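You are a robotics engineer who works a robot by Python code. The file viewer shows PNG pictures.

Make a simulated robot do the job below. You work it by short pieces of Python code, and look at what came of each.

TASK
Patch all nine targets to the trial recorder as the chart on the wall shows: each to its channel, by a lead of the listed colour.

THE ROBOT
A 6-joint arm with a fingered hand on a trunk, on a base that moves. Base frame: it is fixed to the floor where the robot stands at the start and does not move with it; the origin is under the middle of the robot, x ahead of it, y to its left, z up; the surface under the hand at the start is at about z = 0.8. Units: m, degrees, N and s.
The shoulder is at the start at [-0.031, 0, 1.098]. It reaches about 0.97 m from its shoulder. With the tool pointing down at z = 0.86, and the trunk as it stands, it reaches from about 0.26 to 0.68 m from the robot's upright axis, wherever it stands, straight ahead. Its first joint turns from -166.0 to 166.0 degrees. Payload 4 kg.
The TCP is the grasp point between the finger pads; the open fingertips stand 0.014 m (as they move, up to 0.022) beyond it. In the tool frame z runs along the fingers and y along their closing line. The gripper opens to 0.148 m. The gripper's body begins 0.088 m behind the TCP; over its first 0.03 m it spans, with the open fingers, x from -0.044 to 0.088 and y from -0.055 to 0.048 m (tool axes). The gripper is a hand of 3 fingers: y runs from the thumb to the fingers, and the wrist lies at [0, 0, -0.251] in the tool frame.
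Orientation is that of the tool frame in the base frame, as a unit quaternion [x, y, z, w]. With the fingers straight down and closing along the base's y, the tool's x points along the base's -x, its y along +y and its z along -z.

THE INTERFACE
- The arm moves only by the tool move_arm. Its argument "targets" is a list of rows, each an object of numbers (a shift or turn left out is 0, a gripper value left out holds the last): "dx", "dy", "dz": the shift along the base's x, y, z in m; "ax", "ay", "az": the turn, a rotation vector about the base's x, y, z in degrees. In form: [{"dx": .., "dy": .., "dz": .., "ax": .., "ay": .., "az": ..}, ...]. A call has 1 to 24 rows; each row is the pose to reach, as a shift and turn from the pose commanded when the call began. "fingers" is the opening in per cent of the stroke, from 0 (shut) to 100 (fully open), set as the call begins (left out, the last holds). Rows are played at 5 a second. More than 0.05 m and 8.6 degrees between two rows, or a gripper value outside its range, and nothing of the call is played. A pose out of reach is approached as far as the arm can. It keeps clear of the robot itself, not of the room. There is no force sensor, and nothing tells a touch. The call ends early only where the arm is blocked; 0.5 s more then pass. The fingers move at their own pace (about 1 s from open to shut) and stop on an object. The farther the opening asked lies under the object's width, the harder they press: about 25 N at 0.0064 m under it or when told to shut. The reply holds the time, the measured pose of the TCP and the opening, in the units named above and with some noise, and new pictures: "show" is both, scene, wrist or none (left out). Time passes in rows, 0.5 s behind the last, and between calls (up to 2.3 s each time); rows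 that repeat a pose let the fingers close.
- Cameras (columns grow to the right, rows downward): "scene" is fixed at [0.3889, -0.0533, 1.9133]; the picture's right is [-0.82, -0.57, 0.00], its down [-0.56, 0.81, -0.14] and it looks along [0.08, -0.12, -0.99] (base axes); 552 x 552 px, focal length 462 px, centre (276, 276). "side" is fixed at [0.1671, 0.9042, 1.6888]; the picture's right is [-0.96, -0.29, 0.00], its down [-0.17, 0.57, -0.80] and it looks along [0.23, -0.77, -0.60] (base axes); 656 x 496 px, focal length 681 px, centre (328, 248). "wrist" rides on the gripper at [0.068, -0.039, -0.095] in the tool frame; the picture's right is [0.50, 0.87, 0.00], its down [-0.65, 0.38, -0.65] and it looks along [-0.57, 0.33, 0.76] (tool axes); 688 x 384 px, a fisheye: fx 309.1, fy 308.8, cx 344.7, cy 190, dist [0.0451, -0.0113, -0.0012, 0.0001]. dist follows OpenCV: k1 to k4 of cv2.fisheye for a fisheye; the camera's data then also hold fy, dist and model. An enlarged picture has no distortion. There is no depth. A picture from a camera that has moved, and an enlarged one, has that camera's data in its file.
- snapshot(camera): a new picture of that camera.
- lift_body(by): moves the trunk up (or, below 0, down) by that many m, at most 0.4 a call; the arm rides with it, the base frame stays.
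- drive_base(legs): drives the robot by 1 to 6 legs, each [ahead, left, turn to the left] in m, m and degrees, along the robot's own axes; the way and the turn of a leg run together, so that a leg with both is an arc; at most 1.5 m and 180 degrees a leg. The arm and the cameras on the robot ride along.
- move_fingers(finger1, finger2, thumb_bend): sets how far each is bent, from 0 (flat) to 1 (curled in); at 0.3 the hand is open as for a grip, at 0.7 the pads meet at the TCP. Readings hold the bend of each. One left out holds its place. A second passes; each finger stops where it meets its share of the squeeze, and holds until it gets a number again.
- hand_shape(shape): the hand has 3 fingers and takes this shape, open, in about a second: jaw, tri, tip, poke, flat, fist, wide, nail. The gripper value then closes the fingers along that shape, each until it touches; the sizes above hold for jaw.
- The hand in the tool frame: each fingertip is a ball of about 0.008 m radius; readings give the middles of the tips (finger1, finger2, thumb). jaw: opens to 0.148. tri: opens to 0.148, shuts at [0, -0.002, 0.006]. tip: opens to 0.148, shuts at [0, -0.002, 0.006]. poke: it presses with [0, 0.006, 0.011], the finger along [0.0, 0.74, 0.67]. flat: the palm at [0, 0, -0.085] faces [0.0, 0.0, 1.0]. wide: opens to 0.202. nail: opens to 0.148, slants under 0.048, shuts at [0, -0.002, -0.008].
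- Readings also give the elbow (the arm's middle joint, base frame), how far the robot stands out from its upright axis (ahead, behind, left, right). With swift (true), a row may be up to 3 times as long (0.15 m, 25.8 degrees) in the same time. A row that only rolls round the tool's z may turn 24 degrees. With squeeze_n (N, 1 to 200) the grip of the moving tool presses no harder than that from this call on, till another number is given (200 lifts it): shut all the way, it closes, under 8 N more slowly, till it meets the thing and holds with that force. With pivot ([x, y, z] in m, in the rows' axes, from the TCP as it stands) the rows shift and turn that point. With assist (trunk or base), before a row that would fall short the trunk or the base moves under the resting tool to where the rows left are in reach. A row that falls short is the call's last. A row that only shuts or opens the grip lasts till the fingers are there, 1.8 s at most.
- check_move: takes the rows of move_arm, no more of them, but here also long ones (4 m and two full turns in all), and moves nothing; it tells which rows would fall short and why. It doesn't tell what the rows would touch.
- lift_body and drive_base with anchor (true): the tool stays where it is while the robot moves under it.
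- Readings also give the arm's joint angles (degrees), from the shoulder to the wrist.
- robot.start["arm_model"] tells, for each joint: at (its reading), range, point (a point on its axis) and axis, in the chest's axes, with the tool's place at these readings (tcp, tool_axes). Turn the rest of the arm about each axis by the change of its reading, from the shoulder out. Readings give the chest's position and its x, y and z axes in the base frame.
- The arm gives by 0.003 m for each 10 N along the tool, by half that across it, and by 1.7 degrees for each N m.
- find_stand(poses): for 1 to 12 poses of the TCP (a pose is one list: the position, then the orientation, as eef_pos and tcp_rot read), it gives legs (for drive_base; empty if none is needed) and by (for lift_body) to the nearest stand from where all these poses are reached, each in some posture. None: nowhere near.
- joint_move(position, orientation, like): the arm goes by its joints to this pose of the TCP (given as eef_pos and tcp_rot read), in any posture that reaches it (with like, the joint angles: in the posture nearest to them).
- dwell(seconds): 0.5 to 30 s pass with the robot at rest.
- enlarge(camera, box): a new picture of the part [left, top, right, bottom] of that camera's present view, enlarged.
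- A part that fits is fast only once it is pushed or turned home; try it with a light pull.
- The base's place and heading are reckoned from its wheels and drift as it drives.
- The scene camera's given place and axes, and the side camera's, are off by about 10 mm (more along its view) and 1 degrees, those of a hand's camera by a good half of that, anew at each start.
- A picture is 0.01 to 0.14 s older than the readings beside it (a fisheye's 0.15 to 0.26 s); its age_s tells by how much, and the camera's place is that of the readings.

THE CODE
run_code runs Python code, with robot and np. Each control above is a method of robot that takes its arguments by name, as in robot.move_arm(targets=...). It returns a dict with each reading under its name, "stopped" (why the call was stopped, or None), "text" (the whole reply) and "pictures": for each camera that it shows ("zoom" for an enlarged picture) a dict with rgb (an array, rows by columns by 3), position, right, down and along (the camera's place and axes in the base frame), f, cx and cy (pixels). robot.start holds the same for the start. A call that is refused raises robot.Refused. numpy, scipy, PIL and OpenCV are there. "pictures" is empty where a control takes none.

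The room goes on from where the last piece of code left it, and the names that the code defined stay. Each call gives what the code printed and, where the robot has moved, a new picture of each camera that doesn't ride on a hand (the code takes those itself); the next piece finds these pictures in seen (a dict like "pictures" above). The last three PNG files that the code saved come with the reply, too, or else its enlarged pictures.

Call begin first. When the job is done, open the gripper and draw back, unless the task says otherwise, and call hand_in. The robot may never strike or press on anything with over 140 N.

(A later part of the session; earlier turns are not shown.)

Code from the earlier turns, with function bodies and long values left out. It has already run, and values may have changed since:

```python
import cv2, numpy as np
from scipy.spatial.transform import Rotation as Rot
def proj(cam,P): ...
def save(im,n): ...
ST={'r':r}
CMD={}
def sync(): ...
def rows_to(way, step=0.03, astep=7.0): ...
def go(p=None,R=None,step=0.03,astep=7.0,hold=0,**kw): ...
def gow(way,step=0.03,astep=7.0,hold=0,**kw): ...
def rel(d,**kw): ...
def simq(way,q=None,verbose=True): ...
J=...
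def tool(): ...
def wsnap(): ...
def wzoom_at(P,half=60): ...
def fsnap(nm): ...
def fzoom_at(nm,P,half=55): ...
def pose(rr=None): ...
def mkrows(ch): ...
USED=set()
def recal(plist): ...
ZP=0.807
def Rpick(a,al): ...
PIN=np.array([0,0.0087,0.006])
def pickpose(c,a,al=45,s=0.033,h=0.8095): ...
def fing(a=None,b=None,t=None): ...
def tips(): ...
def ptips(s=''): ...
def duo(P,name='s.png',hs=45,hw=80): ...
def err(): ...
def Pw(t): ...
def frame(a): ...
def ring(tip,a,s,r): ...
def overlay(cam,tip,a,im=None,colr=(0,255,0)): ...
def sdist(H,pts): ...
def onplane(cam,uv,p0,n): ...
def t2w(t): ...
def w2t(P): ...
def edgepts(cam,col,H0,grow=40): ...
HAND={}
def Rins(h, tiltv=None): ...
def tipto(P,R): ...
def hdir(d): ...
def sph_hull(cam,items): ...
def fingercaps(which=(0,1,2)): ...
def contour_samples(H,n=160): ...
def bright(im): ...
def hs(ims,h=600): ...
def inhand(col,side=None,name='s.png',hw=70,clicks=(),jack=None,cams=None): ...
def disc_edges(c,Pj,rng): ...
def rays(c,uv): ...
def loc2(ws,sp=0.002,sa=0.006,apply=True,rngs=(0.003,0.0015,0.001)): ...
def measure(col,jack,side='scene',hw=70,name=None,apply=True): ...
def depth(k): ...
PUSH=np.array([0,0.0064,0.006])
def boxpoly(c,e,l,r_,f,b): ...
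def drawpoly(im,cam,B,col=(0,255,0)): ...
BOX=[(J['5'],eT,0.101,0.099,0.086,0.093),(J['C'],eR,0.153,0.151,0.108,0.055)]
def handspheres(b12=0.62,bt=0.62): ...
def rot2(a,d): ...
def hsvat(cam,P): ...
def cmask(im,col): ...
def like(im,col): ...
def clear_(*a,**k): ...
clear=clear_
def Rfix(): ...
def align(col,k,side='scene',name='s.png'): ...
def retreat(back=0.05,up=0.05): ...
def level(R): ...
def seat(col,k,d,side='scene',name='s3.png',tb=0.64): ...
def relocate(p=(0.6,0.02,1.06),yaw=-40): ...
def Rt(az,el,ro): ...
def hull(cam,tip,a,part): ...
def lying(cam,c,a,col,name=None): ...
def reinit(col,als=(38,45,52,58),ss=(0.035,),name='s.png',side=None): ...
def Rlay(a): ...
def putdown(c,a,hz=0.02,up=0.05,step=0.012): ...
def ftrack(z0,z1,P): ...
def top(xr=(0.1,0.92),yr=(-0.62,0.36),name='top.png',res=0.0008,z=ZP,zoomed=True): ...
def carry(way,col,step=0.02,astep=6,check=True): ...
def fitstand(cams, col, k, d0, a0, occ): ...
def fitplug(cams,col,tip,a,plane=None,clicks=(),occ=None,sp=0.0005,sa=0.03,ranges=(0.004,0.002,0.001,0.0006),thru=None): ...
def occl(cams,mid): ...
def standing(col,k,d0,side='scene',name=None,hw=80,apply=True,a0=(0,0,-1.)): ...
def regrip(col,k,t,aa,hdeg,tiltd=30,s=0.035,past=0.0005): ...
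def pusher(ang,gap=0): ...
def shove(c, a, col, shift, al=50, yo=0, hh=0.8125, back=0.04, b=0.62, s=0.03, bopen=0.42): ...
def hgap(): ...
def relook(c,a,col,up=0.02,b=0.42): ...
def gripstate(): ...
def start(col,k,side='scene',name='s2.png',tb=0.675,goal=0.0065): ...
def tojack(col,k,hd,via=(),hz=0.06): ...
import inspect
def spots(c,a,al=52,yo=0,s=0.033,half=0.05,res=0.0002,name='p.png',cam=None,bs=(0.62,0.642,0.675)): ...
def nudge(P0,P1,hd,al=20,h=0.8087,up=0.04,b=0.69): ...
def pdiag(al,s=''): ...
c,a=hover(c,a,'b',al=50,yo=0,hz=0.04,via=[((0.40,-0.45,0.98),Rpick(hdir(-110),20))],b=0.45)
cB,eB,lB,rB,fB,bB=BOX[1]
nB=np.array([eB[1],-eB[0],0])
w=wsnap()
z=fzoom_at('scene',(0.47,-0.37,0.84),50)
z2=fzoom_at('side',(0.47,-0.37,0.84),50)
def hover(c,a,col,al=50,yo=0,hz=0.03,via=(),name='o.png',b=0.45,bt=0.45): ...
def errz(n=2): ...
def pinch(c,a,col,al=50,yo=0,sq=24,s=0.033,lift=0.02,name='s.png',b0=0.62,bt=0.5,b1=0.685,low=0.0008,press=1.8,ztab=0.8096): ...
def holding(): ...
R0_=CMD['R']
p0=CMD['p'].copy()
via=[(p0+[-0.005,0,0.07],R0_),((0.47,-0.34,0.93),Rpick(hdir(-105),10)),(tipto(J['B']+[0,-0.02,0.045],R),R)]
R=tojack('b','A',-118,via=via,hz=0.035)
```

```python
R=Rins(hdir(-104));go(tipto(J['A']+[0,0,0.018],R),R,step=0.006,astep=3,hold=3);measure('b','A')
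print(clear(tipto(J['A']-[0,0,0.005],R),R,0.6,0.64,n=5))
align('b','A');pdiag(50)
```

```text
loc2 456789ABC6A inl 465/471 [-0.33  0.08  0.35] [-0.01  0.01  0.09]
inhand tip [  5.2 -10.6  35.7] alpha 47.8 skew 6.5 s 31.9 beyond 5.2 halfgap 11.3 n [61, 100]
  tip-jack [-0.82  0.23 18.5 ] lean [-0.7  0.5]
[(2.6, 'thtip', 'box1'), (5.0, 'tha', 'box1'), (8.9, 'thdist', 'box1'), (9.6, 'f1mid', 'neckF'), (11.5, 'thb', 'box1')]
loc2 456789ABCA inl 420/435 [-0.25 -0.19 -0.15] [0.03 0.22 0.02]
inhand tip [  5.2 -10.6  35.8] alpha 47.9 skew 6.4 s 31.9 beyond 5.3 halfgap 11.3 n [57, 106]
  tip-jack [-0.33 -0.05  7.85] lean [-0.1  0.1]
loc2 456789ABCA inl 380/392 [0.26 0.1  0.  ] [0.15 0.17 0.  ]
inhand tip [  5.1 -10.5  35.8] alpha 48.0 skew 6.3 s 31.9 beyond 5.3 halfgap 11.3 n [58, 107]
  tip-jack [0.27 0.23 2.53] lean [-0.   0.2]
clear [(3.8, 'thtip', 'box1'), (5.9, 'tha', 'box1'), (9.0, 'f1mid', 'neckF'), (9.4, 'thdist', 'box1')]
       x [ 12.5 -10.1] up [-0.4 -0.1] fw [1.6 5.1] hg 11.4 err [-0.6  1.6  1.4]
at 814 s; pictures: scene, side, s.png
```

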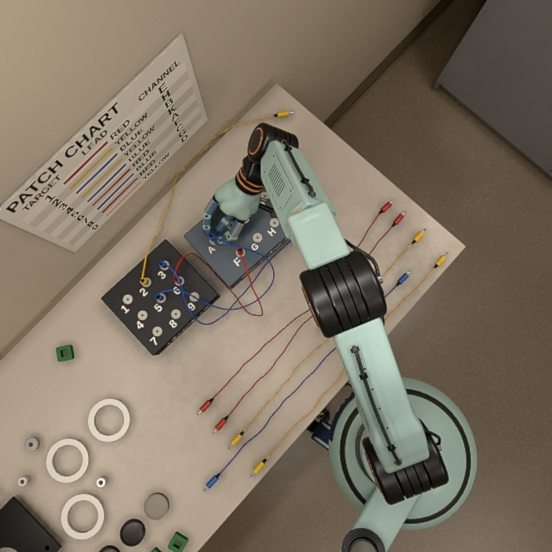

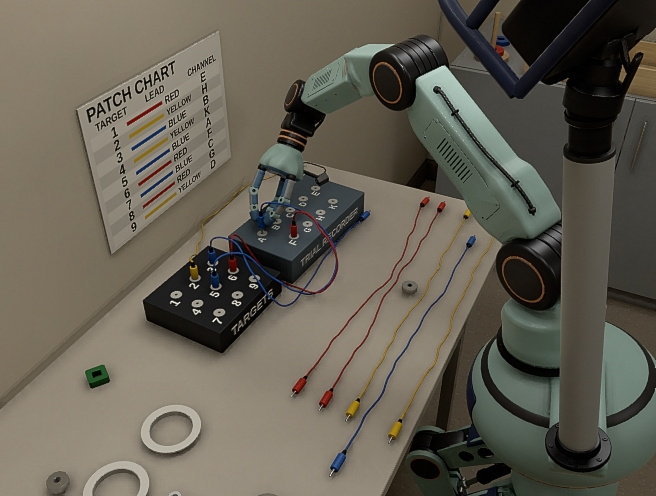

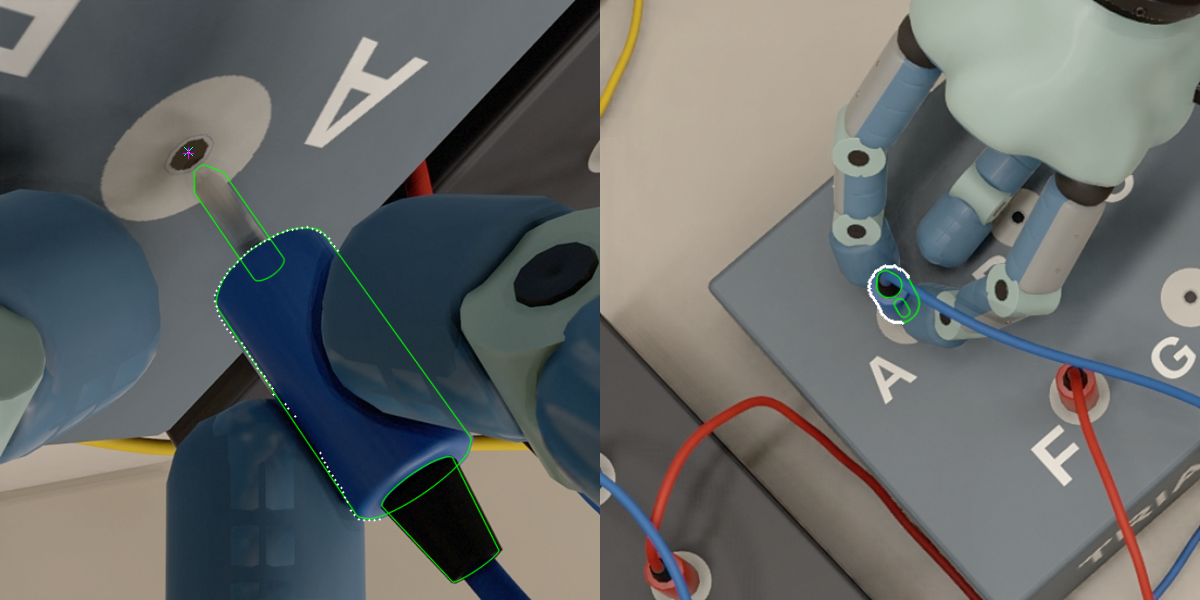

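```python
d=start('b','A',tb=0.66);print(d);pdiag(50)
```

```text
loc2 456789ABCA inl 343/360 [0.01 0.01 0.56] [ 0.03 -0.01 -0.01]
inhand tip [  4.7 -10.4  35.5] alpha 47.4 skew 5.5 s 31.5 beyond 5.5 halfgap 11.3 n [59, 105]
  tip-jack [ 0.33 -0.12 -3.1 ] lean [ 0.6 -0.5]
loc2 456789ABCA inl 307/326 [-0.63 -0.54  0.65] [-0.19 -0.31  0.07]
inhand tip [ 4.2 -9.6 35.7] alpha 46.9 skew 5.4 s 31.8 beyond 6.3 halfgap 11.1 n [59, 49]
  tip-jack [ 0.42 -0.16 -4.64] lean [ 1.  -1.2]
0.004639898644592466
       x [12.5 -9.7] up [-0.4 -0.6] fw [1.6 3.5] hg 11.1 err [-1.5  1.2  1.9]
at 818 s; pictures: scene, side, s2.png
```

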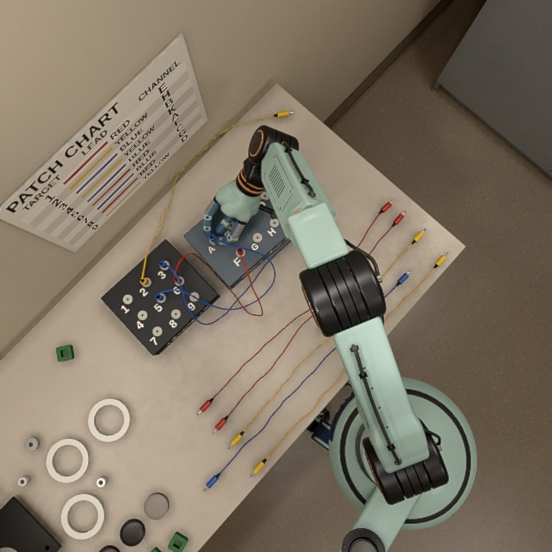

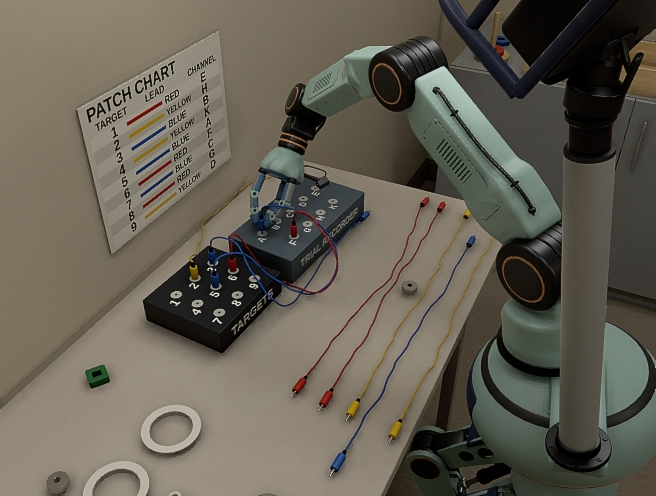

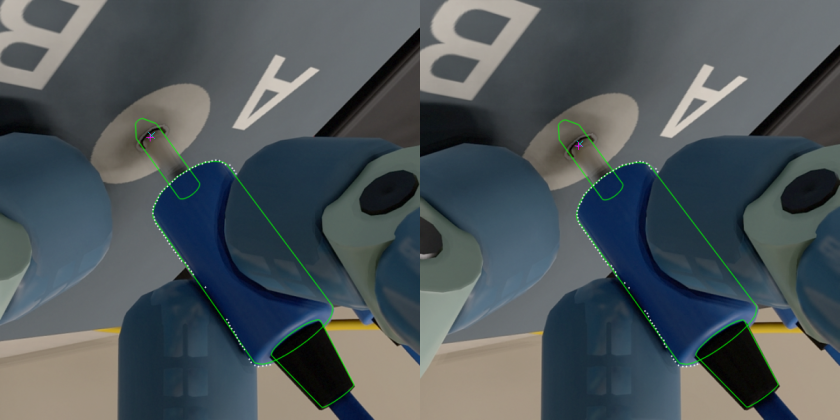

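```python
def seat(col,k,d,side='scene',name='s3.png',tb=0.64,unload=0.0006,dmin=0.0037):
    if unload is not None: rel((0,0,unload),hold=1);fing(0.615,0.615,tb-0.01);rel((0,0,0.007),step=0.004,hold=3)
    d,t,aa,i1=standing(col,k,d,side)
    if d<dmin or np.linalg.norm(aa[:2])>0.12: print('NOT STANDING');save(i1,name);HAND['st']=(d,t,aa);return None
    R=level(CMD['R']);top=J[k]+[0,0,0.051-d]+0.5*np.r_[(t-aa*0.045-J[k])[:2],0]
    print('clear push',clear(top-R@PUSH-[0,0,0.014-d],R,0.68,tb))
    go(top-R@PUSH+[0,0,0.002],R,step=0.006,astep=2,hold=0);fing(0.66,0.66,tb);rel((0,0,-0.002),hold=1);fing(0.69,0.69);ptips('neck')
    rel((0,0,-(0.014-d+0.005)),step=0.0015,hold=2)
    for i in range(4):
        d,t,aa,i2=standing(col,k,0.0135 if i==0 else max(d,0.011),side,apply=False);lag=np.linalg.norm(HAND['true'][0]-CMD['p'])
        if (d>0.0130 and i>0) or lag>0.008: break
        rel((0,0,-0.0025),step=0.0015,hold=2)
    ptips('pushed')
    rel((0,0,0.008),step=0.003,hold=1);fing(0.6,0.6,0.62)
    h=-CMD['R'][:,2]*[1,1,0];h/=np.linalg.norm(h)
    rel(h*0.010+[0,0,0.004],step=0.005,hold=3)
    d,t,aa,i3=standing(col,k,0.0135,side);save(hs([i1[:,:600],i2[:,:600],i3],380),name)
    if d>0.013: USED.add(k)
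    else: print('NOT HOME')
    return d
d=seat('b','A',d);print(d,USED)
```

```text
loc2 456789ABCA inl 355/374 [-0.11 -0.01 -0.52] [-0.33 -0.14 -0.02]
standing A depth 4.35 tip off [ 0.23 -0.04] lean [3.8 0.2] [76, 117]
clear push [(11.0, 'thtip', 'box1'), (13.6, 'tha', 'box1'), (17.6, 'thdist', 'box1')]
neck [0.69, 0.69, 0.64] [[9.0, 5.4, 6.8], [-8.4, 3.5, 6.0], [0.0, -18.9, 6.3]]
loc2 6789ABCA inl 271/277 [0.82 0.54 4.46] [-0.05 -0.23 -0.31]
standing A depth 11.88 tip off [0.3  0.64] lean [1.4 3.2] [54, 21]
loc2 56789ABCA inl 295/306 [0.97 0.61 5.4 ] [ 0.12 -0.27 -0.21]
standing A depth 13.69 tip off [0.38 0.86] lean [1.6 4.7] [55, 18]
pushed [0.69, 0.68, 0.64] [[10.1, 2.8, 5.9], [-9.2, 4.2, 6.6], [0.0, -18.9, 6.3]]
loc2 356789ABC3A inl 406/416 [ 0.77 -0.36  0.62] [ 0.13 -0.33 -0.12]
standing A depth 13.70 tip off [ 0.29 -0.06] lean [1.1 0.5] [125, 106]
0.013704420712569165 {'F', '3', '5', '2', 'A', '6'}
at 832 s; pictures: scene, side, s3.png
```

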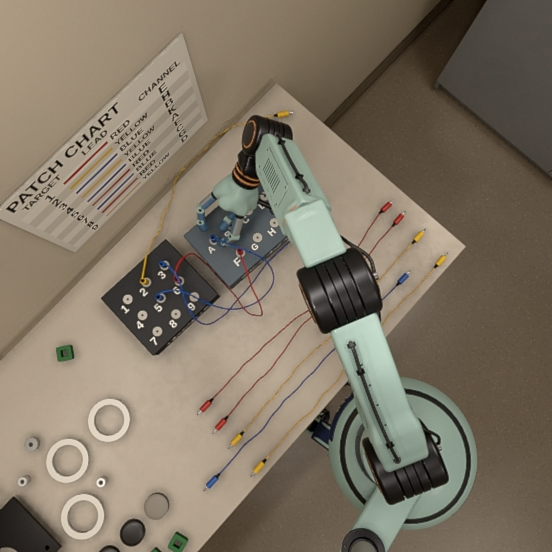

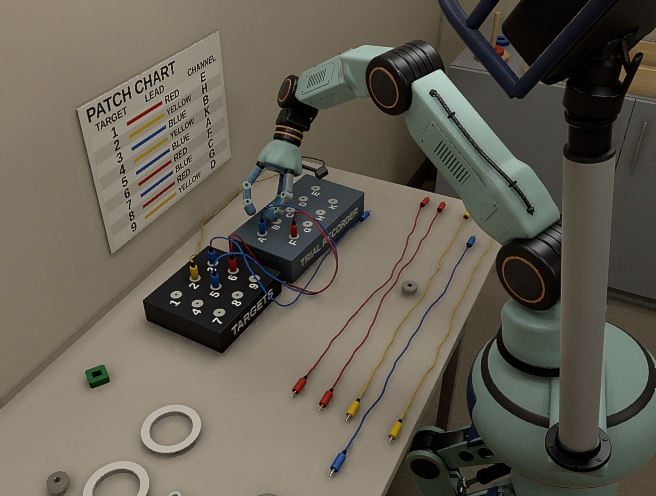

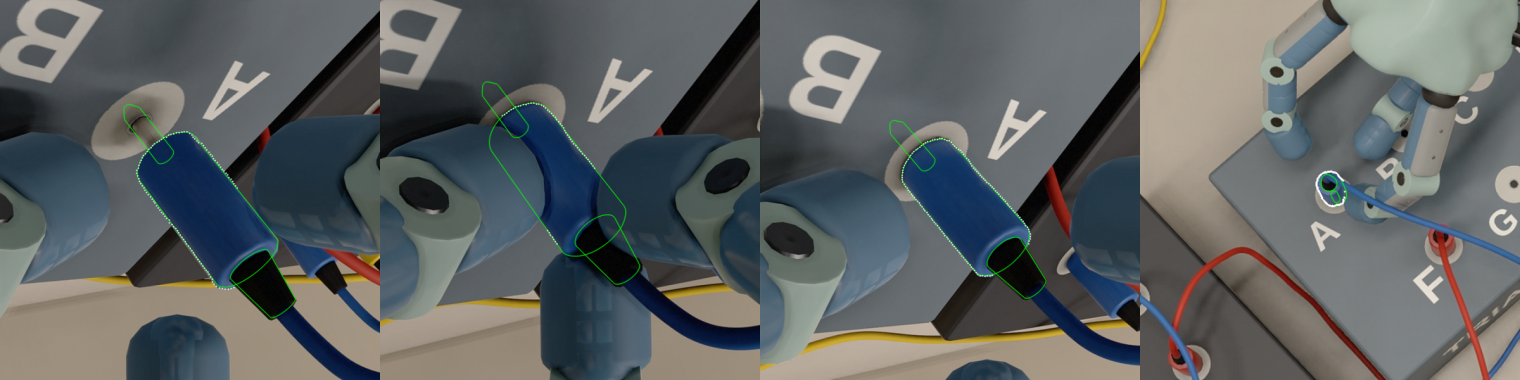

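```python
rel(hdir(-92)*0.07+[0,0,0.01],step=0.015,hold=0)
gow([((0.56,-0.36,0.97),Rpick(hdir(-120),-30)),((0.45,-0.47,1.0),Rpick(hdir(-130),-10)),((0.36,-0.56,1.05),Rpick(hdir(-140),0))],hold=2)
cam=top((0.3,0.75),(-0.55,0.08),res=0.0006)
z=fzoom_at('side',(0.5,-0.2,0.85),110);save(z['rgb'],'w.png')
```

```text
at 837 s; pictures: scene, side, top.png, w.png
```

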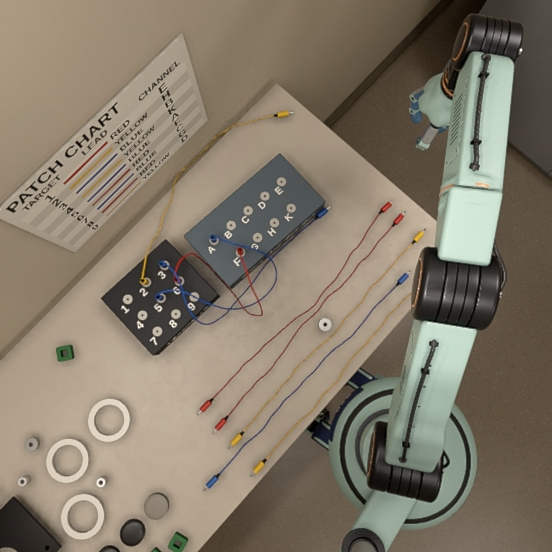

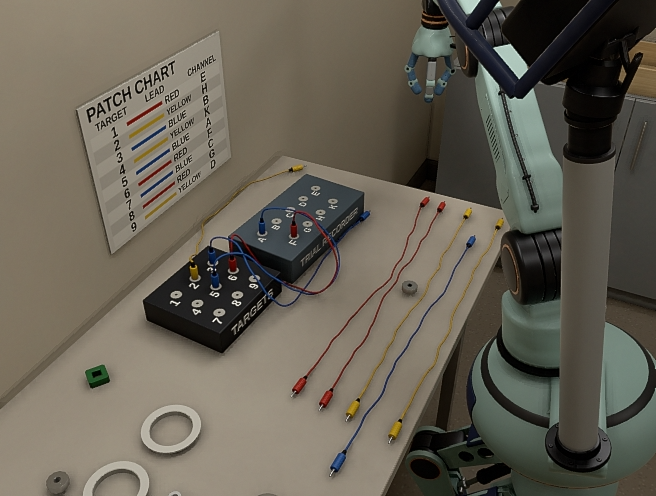

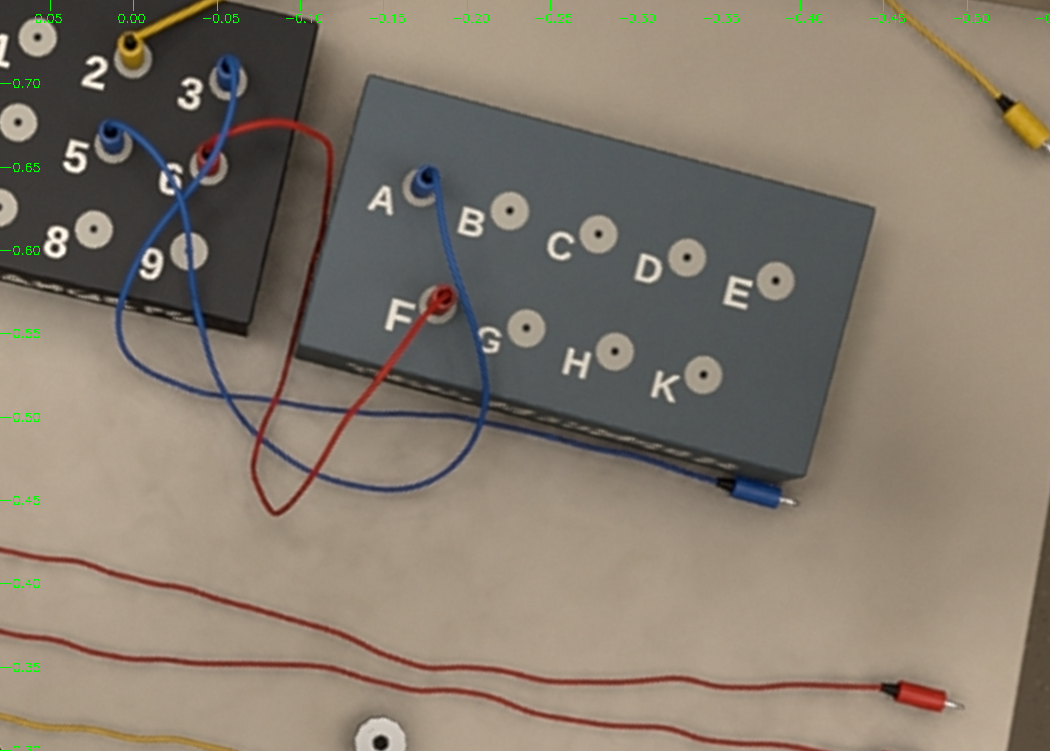

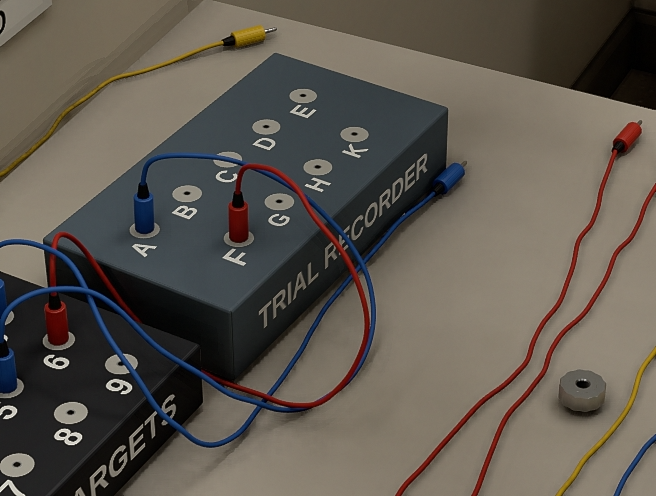

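```python
uv=lambda u,v,z=ZP: np.r_[(cB+eB*u+nB*v)[:2],z]
Rz_=lambda d: Rot.from_euler('z',d,degrees=True).as_matrix()
print(robot.start['arm_model'] if False else [j['range'] for j in robot.start['arm_model']['joints']] if 'joints' in robot.start['arm_model'] else robot.start['arm_model'].keys())
def cleart(p,R,bs,n=4):
    out=[]
    for i,nmf in enumerate(['f1','f2','th']):
        out+=[x for x in clear(p,R,bs[i],bs[i],n=60) if x[1].startswith(nmf)][:2]
    out+=[x for x in clear(p,R,0.6,0.6,n=200,table=True) if x[1][:2] in('pa','wr','ca')][:2]
    return sorted(out)[:n]
for hd in [76,90,100]:
  for th in [0,-120]:
    Rb=Rpick(hdir(hd),45);R=Rb@Rz_(th);Pq=uv(-0.1615,-0.1085,0.809);p=Pq-Rb@PIN
    print(hd,th,end=' ');simq([((0.40,-0.47,0.93),R),(p+[0,0,0.05],R),(p,R)])
    print('   ',cleart(p,R,(0.62,0.62,0.45) if th==0 else (0.45,0.62,0.62)))
```

```text
dict_keys(['at', 'range', 'point', 'axis', 'slides', 'tcp', 'tool_axes'])
76 0 simq worst 22.4 end [59. 59. 61. 37. 93. 31.] min [ 59.  41.  22.   6.  91. -97.] max [ 68.  62.  62.  37. 115.  37.]
    [(-9.5, 'tha', 'box1'), (-7.9, 'thtip', 'box1'), (3.2, 'f1tip', 'box1'), (10.4, 'f1a', 'box1')]
76 -120 simq worst 0.0 end [ 59.  59.  61.  37.  93. -89.] min [  59.   42.   38.   13.   93. -104.] max [ 68.  62.  62.  37. 113. -83.]
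    [(-9.5, 'f1a', 'box1'), (-7.9, 'f1tip', 'box1'), (3.2, 'f2tip', 'box1'), (10.4, 'f2a', 'box1')]
90 0 simq worst 27.6 end [ 56.  64.  50.  31. 102.  26.] min [ 56.  40.  24.   4.  90. -97.] max [ 66.  64.  50.  31. 115.  28.]
    [(-1.7, 'f1tip', 'box1'), (-0.2, 'tha', 'box1'), (0.0, 'thdist', 'box1'), (4.2, 'f1a', 'box1')]
90 -120 simq worst 18.4 end [ 56.  64.  50.  31. 102. -94.] min [  56.   44.   31.   13.   95. -105.] max [ 67.  64.  50.  31. 115. -92.]
    [(-1.7, 'f2tip', 'box1'), (-0.2, 'f1a', 'box1'), (0.0, 'f1dist', 'box1'), (4.2, 'f2a', 'box1')]
100 0 simq worst 31.9 end [ 54.  67.  41.  26. 108.  21.] min [ 54.  40.  25.   3.  90. -97.] max [ 66.  67.  49.  26. 115.  22.]
    [(-5.0, 'f1tip', 'box1'), (-0.3, 'f1a', 'box1'), (4.7, 'thdist', 'box1'), (6.0, 'tha', 'box1')]
100 -120 simq worst 29.7 end [ 54.  67.  41.  26. 108. -99.] min [  54.   44.   27.   12.   96. -107.] max [ 67.  67.  44.  26. 115. -98.]
    [(-5.0, 'f2tip', 'box1'), (-0.3, 'f2a', 'box1'), (4.7, 'f1dist', 'box1'), (6.0, 'f1a', 'box1')]
at 837 s; pictures: none, as the robot has not moved
```

```python
z=fzoom_at('scene',(0.47,-0.36,0.85),32)
res=0.0002;us=np.arange(-0.09,-0.19,-res);vs=np.arange(-0.05,-0.15,-res)
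ims=[]
for zz in (0.8637,ZP):
    U,V=np.meshgrid(us,vs);Pts=(cB[None,:]+U.reshape(-1,1)*eB+V.reshape(-1,1)*nB);Pts[:,2]=zz
    q=proj(z,Pts);im=cv2.remap(z['rgb'],q[:,0].reshape(U.shape).astype(np.float32),q[:,1].reshape(U.shape).astype(np.float32),cv2.INTER_LINEAR)
    im=np.clip(im*1.5,0,255).astype(np.uint8)
    for u_ in np.arange(-0.10,-0.19,-0.01): x=int((us[0]-u_)/res);cv2.line(im,(x,0),(x,12),(0,255,0),1);cv2.putText(im,'%d'%round(-u_*1000),(x-12,26),0,0.4,(0,255,0))
    for v_ in np.arange(-0.06,-0.15,-0.01): y=int((vs[0]-v_)/res);cv2.line(im,(0,y),(12,y),(0,255,0),1);cv2.putText(im,'%d'%round(-v_*1000),(14,y+4),0,0.4,(0,255,0))
    ims.append(im)
save(np.hstack(ims),'p.png')
```

```text
at 837 s; pictures: p.png
```

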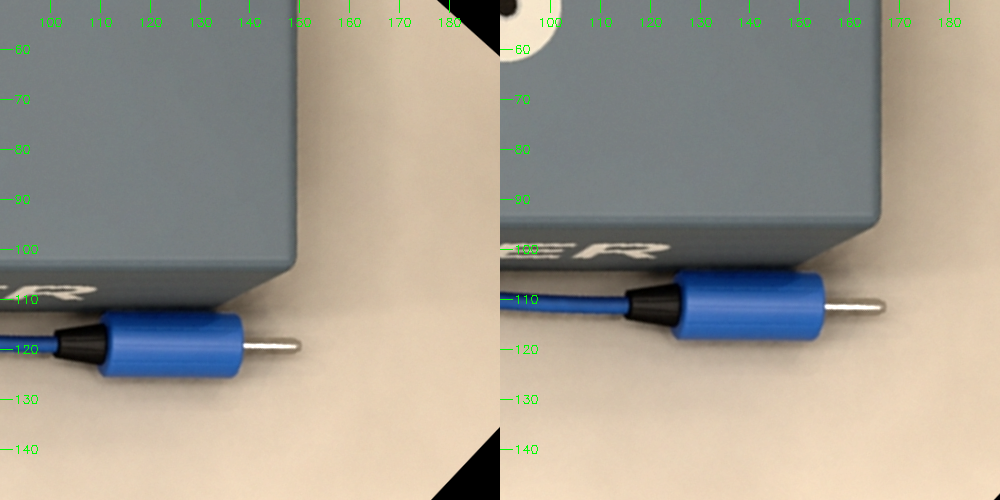

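```python
BOX[1]=(cB,eB,0.153,0.150,0.105,0.055)
sync();print(err())
fing(0.62,0.33,0.62);ptips()
F2=tips()[1].copy()
Rb=Rpick(hdir(-146),0);rad=Rb@np.array([-0.866,0.5,0]);Rr=Rot.from_rotvec(np.cross([0,0,1.],rad)*np.radians(6)).as_matrix()@Rb
print([(Rr@t)[2] for t in tips()])
f2p=lambda u,v,z:uv(u,v,z)-Rr@F2
way=[(f2p(-0.170,-0.092,0.93),Rr),(f2p(-0.168,-0.092,0.835),Rr)]
simq(way+[(f2p(-0.132,-0.175,0.81),Rr)])
gow(way,step=0.02,hold=3)
z=fzoom_at('scene',uv(-0.15,-0.1,0.82),40);z2=fzoom_at('side',uv(-0.15,-0.1,0.82),40);w=wzoom_at(uv(-0.15,-0.105,0.815),80)
f=lying(w,uv(-0.14,-0.111),hdir(-106),'b');print('u,v',(f[0]-cB)@eB,(f[0]-cB)@nB,err())
save(hs([w['rgb'],z['rgb'],z2['rgb']],500),'w.png')
```

```text
(array([0., 0., 0.]), array([0., 0., 0.]))
 [0.62, 0.34, 0.62] [[19.9, 10.9, 5.7], [-63.4, 36.5, 7.0], [0.0, -22.8, 5.4]]
[np.float64(-0.004437075383059378), np.float64(-0.014608372581950638), np.float64(-0.0041787949582460715)]
simq worst 0.0 end [ 51.  22. 119.   9.  38. -92.] min [  49.   21.   62.    6.   38. -105.] max [ 65.  33. 119.   9.  81. -88.]
plug [ 0.4531 -0.3722  0.807 ] dir -105.4 area 470
  fit [ 0.4534 -0.3724  0.8062] dir -106.0 pitch 0.5 [149]
u,v -0.13887962941571363 -0.1135381477972362 (array([-0.2, -0.2,  1.2]), array([-0.08, -0.39,  0.25]))
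at 842 s; pictures: scene, side, w.png
```

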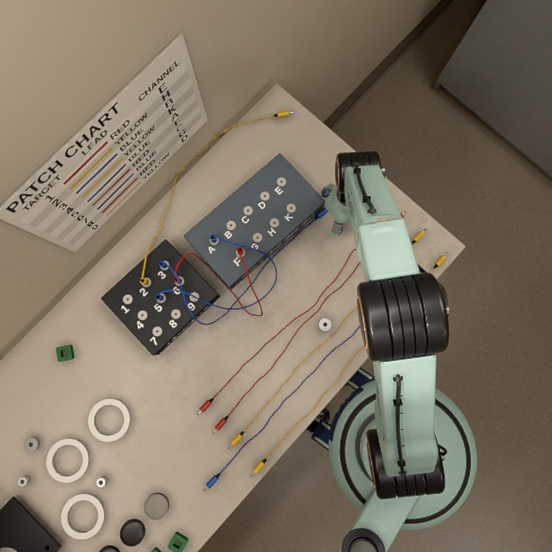

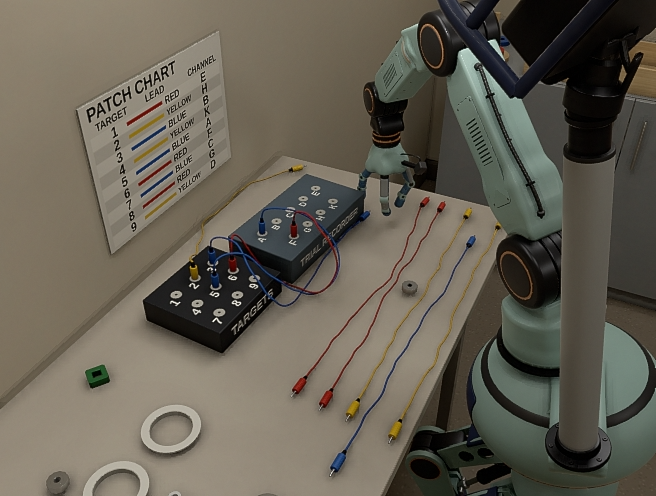

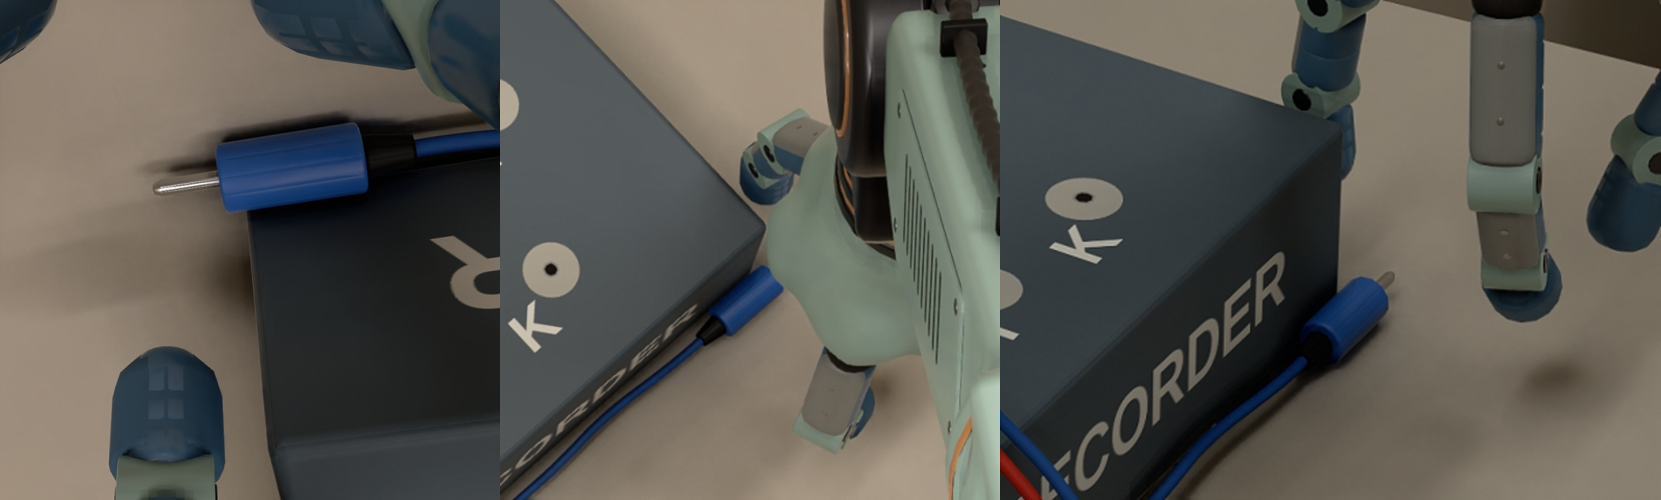

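```python
o=np.array([0.0005,-0.0025]);zz=0.8092
path=[(-0.162,-0.095),(-0.162,-0.108),(-0.158,-0.1145),(-0.150,-0.118),(-0.130,-0.119),(-0.128,-0.125)]
gow([(f2p(path[0][0]+o[0],path[0][1]+o[1],zz+0.01),Rr)],step=0.01)
gow([(f2p(u_+o[0],v_+o[1],zz),Rr) for u_,v_ in path],step=0.004,hold=3);print(err());ptips()
w=wzoom_at(uv(-0.14,-0.125,0.81),90);z2=fzoom_at('side',uv(-0.14,-0.12,0.82),40)
save(hs([w['rgb'],z2['rgb']],500),'w.png')
```

```text
(array([ 0.2, -1. ,  1.5]), array([-0.08, -0.39,  0.25]))
 [0.62, 0.33, 0.62] [[19.9, 10.9, 5.7], [-65.4, 38.3, 5.4], [0.0, -22.8, 5.4]]
at 848 s; pictures: scene, side, w.png
```

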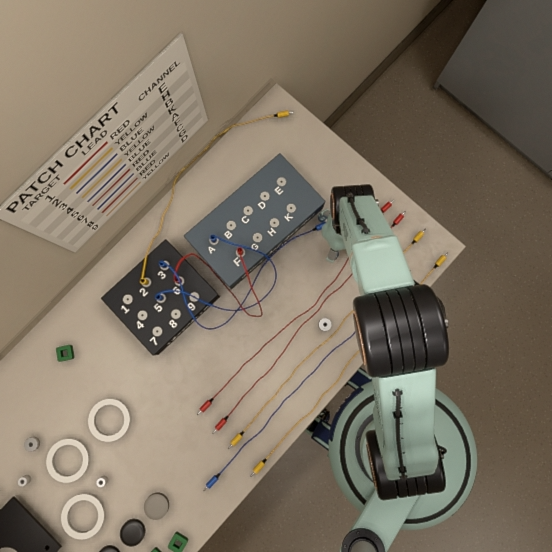

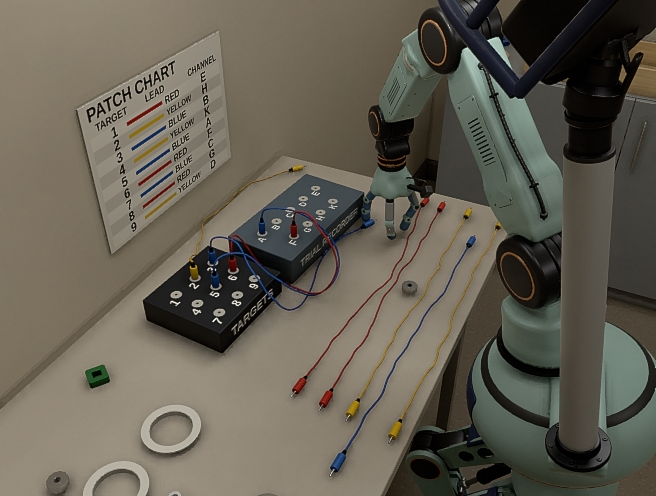

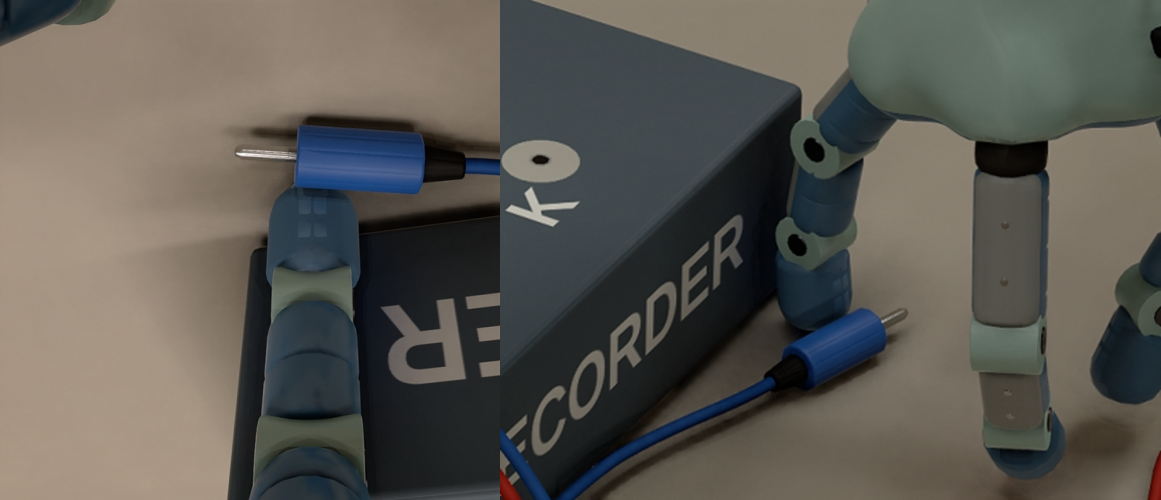

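```python
path=[(-0.126,-0.1205),(-0.104,-0.1195),(-0.106,-0.135),(-0.124,-0.178)]
gow([(f2p(u_+o[0],v_+o[1],zz),Rr) for u_,v_ in path],step=0.005,hold=1)
gow([(f2p(-0.122,-0.172,zz+0.005),Rr),(f2p(-0.122,-0.160,zz+0.04),Rr)],step=0.012,hold=3)
w=wzoom_at(uv(-0.125,-0.19,0.81),110);f=lying(w,uv(-0.125,-0.195),hdir(-106),'b','o.png');c,a=f[0],f[1];print('u,v',(f[0]-cB)@eB,(f[0]-cB)@nB,err())
z2=fzoom_at('side',uv(-0.1,-0.17,0.82),70);save(z2['rgb'],'w.png')
```

```text
plug [ 0.3797 -0.3463  0.807 ] dir -112.0 area 436
  fit [ 0.3804 -0.3462  0.8059] dir -112.0 pitch 0.3 [141]
u,v -0.1318809289551804 -0.1909368111544734 (array([ 0.9, -0.7,  0.1]), array([-0.08, -0.39,  0.25]))
at 855 s; pictures: scene, side, o.png, w.png
```

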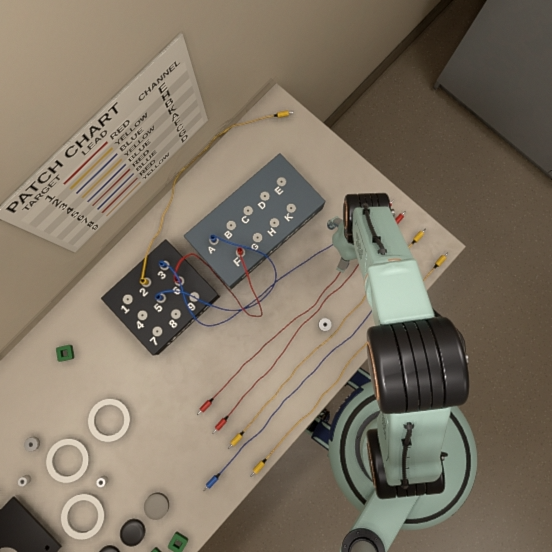

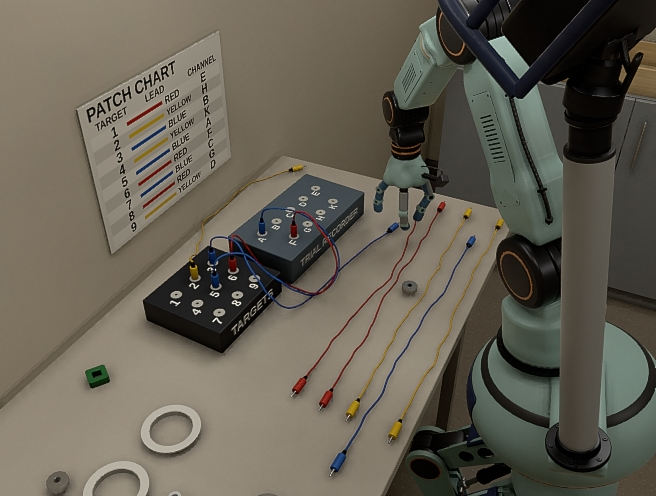

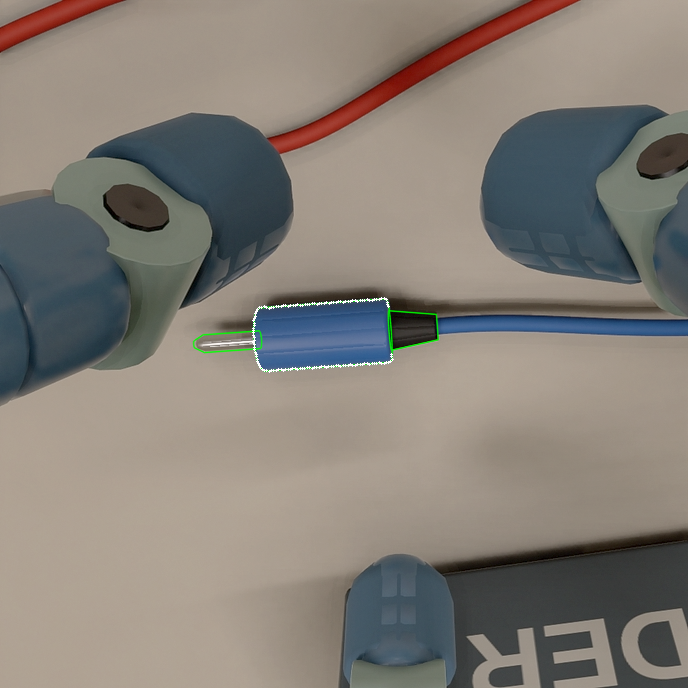

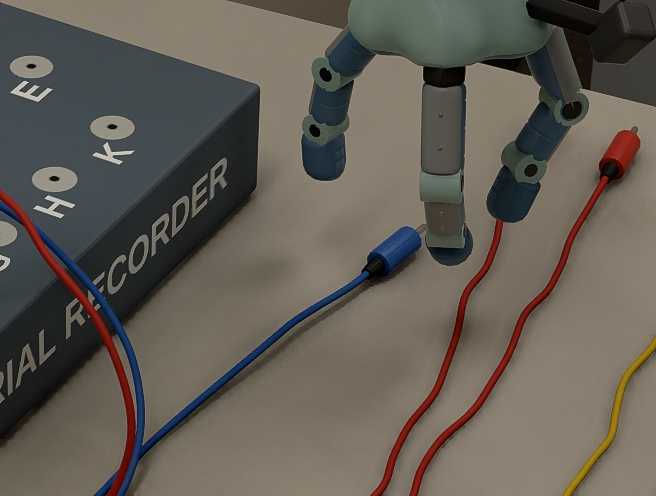

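```python
rel((0,0,0.03),hold=0)
c,a=hover(c,a,'b',al=48,yo=8,hz=0.04,b=0.47)
ok=pinch(c,a,'b',al=48,yo=4,b1=0.68)
```

```text
simq worst 0.0 end [ 24.  28. 127. -84.  43. -21.] min [ 24.  13. 116. -84.  41. -84.] max [ 46.  28. 128.  -2.  46. -21.]
clear way (17.1, 'f2mid', 'box1') down [(29.5, 'f2mid', 'box1'), (35.0, 'f2c', 'box1'), (39.1, 'f2d', 'box1')]
plug [ 0.38   -0.3471  0.807 ] dir -111.5 area 398
  fit [ 0.3817 -0.3477  0.8034] dir -112.0 pitch 0.9 [130]
clear [(25.0, 'f2mid', 'box1'), (29.8, 'f2c', 'box1'), (33.2, 'f2d', 'box1')]
  table give 1.0
  table give 2.7
down   x [ 16.5 -16.3] up [-1.4 -0.8] fw [1.6 0.8] hg 16.4 err [-0.8  1.1  2.7]
shut   x [ 14.2 -13.1] up [0.7 0.4] fw [1.9 1.7] hg 13.7 err [-1.5 -0.8  1. ]
up     x [ 12.9 -13.1] up [0.8 1.8] fw [0.8 3.8] hg 13.1 err [-0.5  0.1 -0.6]
inhand tip [  5.9 -13.1  31.4] alpha 45.0 skew 11.2 s 31.6 beyond 3.7 halfgap 13.0 n [87]
at 873 s; pictures: scene, side, o.png, s.png
```

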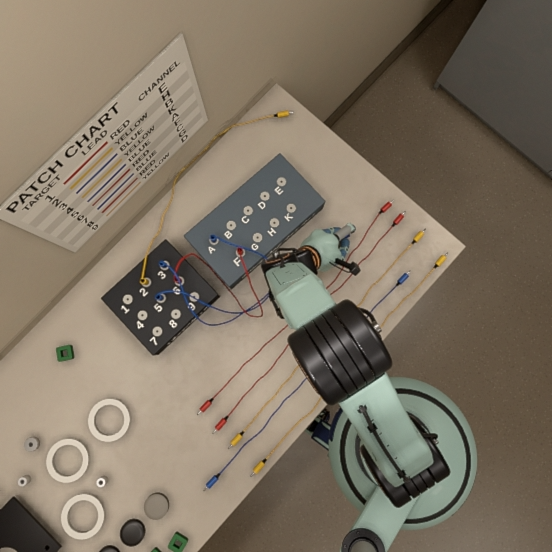

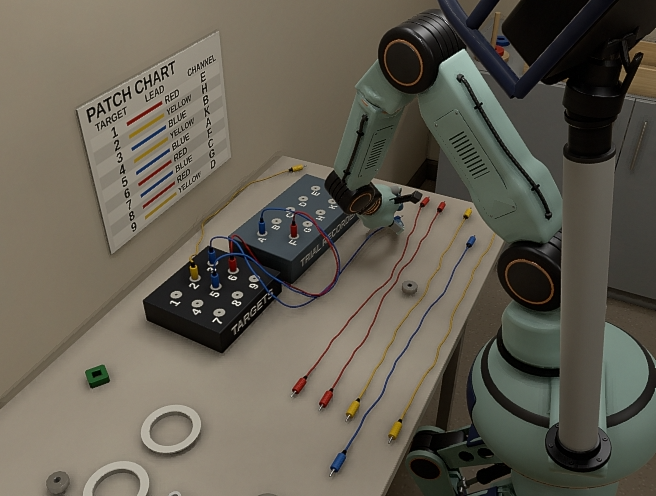

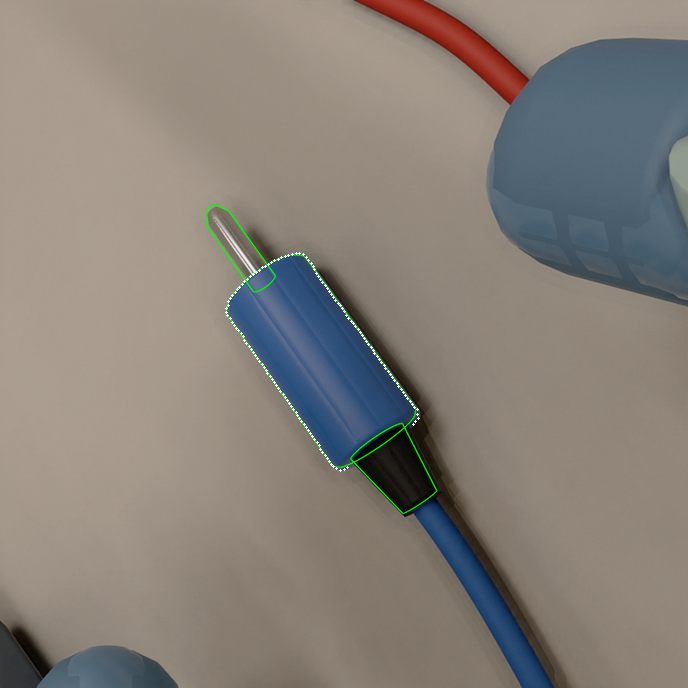

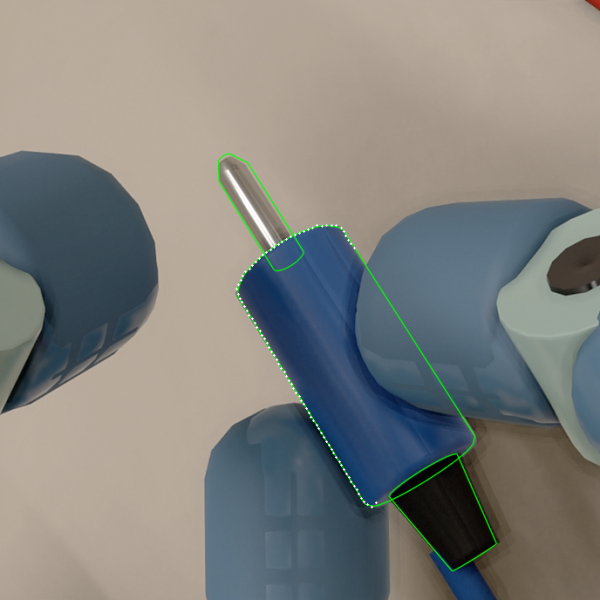

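```python
rel((0,0,-0.0195),step=0.004,hold=2);pdiag(48,'down')
fing(0.683,0.683);pdiag(48,'again')
rel((0,0,0.006),step=0.002,hold=0);rel((0,0,0.014),step=0.004,hold=3);pdiag(48,'up')
if holding(): reinit('b',als=(44,49),ss=(0.033,),name='s.png')
```

```text
down   x [ 12.9 -13.1] up [0.8 2.9] fw [0.8 4.1] hg 13.1 err [-1.2 -0.   2.1]
again  x [ 12.6 -13. ] up [0.7 2.6] fw [1.9 3.8] hg 12.9 err [-1.3  0.3  2.3]
up     x [  9.8 -10.5] up [2.1 2.2] fw [1.7 0.9] hg 10.2 err [-0.7 -0.   0.8]
at 878 s; pictures: scene, side
```

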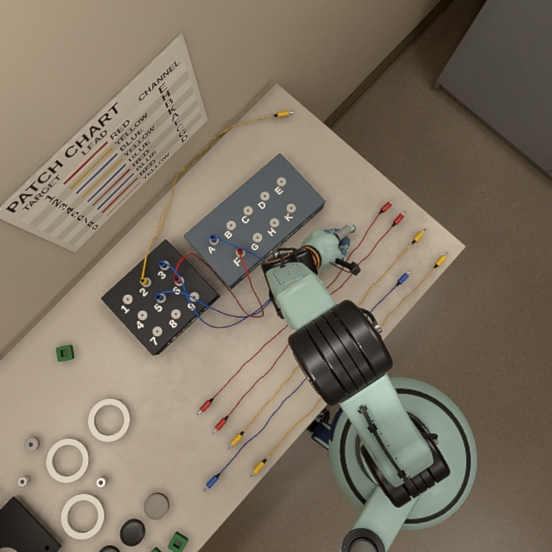

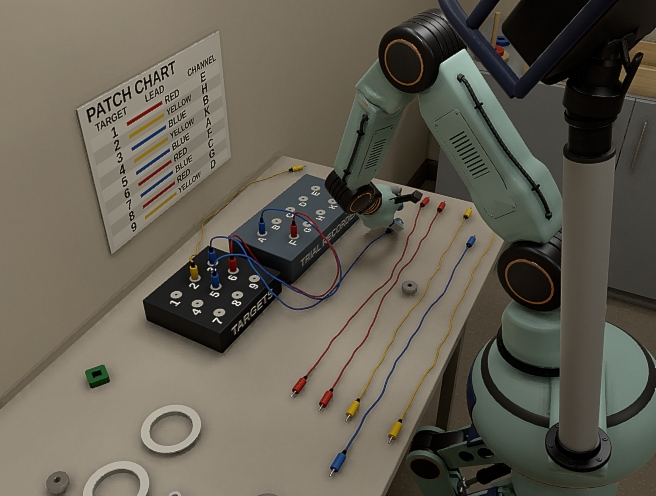

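```python
def pinch(c,a,col,al=50,yo=0,sq=40,s=0.033,lift=0.02,name='s.png',b0=0.62,bt=0.5,b1=0.68,low=0.0,press=2.8,ztab=0.8093,again=True):
    c=np.array([c[0],c[1],ZP]);a=rot2(a,0);R=Rpick(rot2(a,yo),al);P=c-a*(s-0.028);P[2]=0.8072;p=P-R@PIN
    wv,_=simq([(p+[0,0,0.02],R),(p,R)],verbose=False);cl=clear(p,R,b0,bt);print('clear',cl)
    if wv>1: raise RuntimeError('unreachable')
    if cl[0][0]<0: raise RuntimeError('too close')
    fing(b0,b0,bt)
    gow([(p+[0,0,max(0.02,CMD['p'][2]-p[2])],R),(p+[0,0,0.02],R)],step=0.015,squeeze_n=sq);go(p+[0,0,0.009],R,step=0.006,hold=1)
    e0=errz(3);p[2]+=ztab-press*0.001-0.8072-e0*0.001
    go(p+[0,0,0.0055],R,hold=0);fing(0.642,0.642);go(p,R,step=0.003,hold=2)
    for i in range(2):
        dz=errz(3)-e0;print('  table give %.1f'%dz,'z %.4f'%(p[2]+(R@PIN)[2]+e0*0.001))
        if dz>press-1.2: break
        p[2]-=(press-0.5-dz)*0.001;go(p,R,hold=2)
    pdiag(al,'down')
    fing(b1,b1);pdiag(al,'shut')
    if low: rel((0,0,-low),hold=1)
    if again: fing(b1,b1);pdiag(al,'again')
    rel((0,0,0.008),step=0.002,hold=0);pdiag(al,'off');rel((0,0,lift-0.006),step=0.004,hold=1);fing(t=0.61);pdiag(al,'up')
    if not holding(): print('NOT HOLDING');return False
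    reinit(col,als=(al-4,al+1),ss=(s,),name=name);return True
c,a=relook(c,a,'b',up=0.02,b=0.46)
ang=np.degrees(np.arctan2(a[1],a[0]));print(ang)
ok=pinch(c,a,'b',al=48,yo=0)
```

```text
plug [ 0.3818 -0.3458  0.807 ] dir -113.7 area 402
  fit [ 0.3828 -0.3456  0.8052] dir -113.8 pitch 0.3 [135]
-113.8230029729025
clear [(19.2, 'f2mid', 'box1'), (23.1, 'f2c', 'box1'), (24.5, 'f2base', 'box1')]
  table give 2.3 z 0.8065
down   x [ 16.4 -17.5] up [0.5 0.3] fw [ 0.3 -2.1] hg 17.0 err [-1.3  0.8  2.6]
shut   x [ 14.3 -11. ] up [0.2 0.9] fw [1.6 2.3] hg 12.7 err [-0.3 -0.3  2.7]
again  x [ 14.9 -11. ] up [0.6 0.9] fw [1.9 2.3] hg 13.0 err [-0.4 -0.5  2.7]
off    x [ 14.8 -10.1] up [-3.9 -1.6] fw [-3.3 -1.8] hg 12.5 err [-0.7 -0.1  1.4]
up     x [ 4.2 -9. ] up [-1.7  3. ] fw [-2.2  2.4] hg 7.4 err [-0.7  0.1  0.6]
NOT HOLDING
at 894 s; pictures: scene, side, o.png
```

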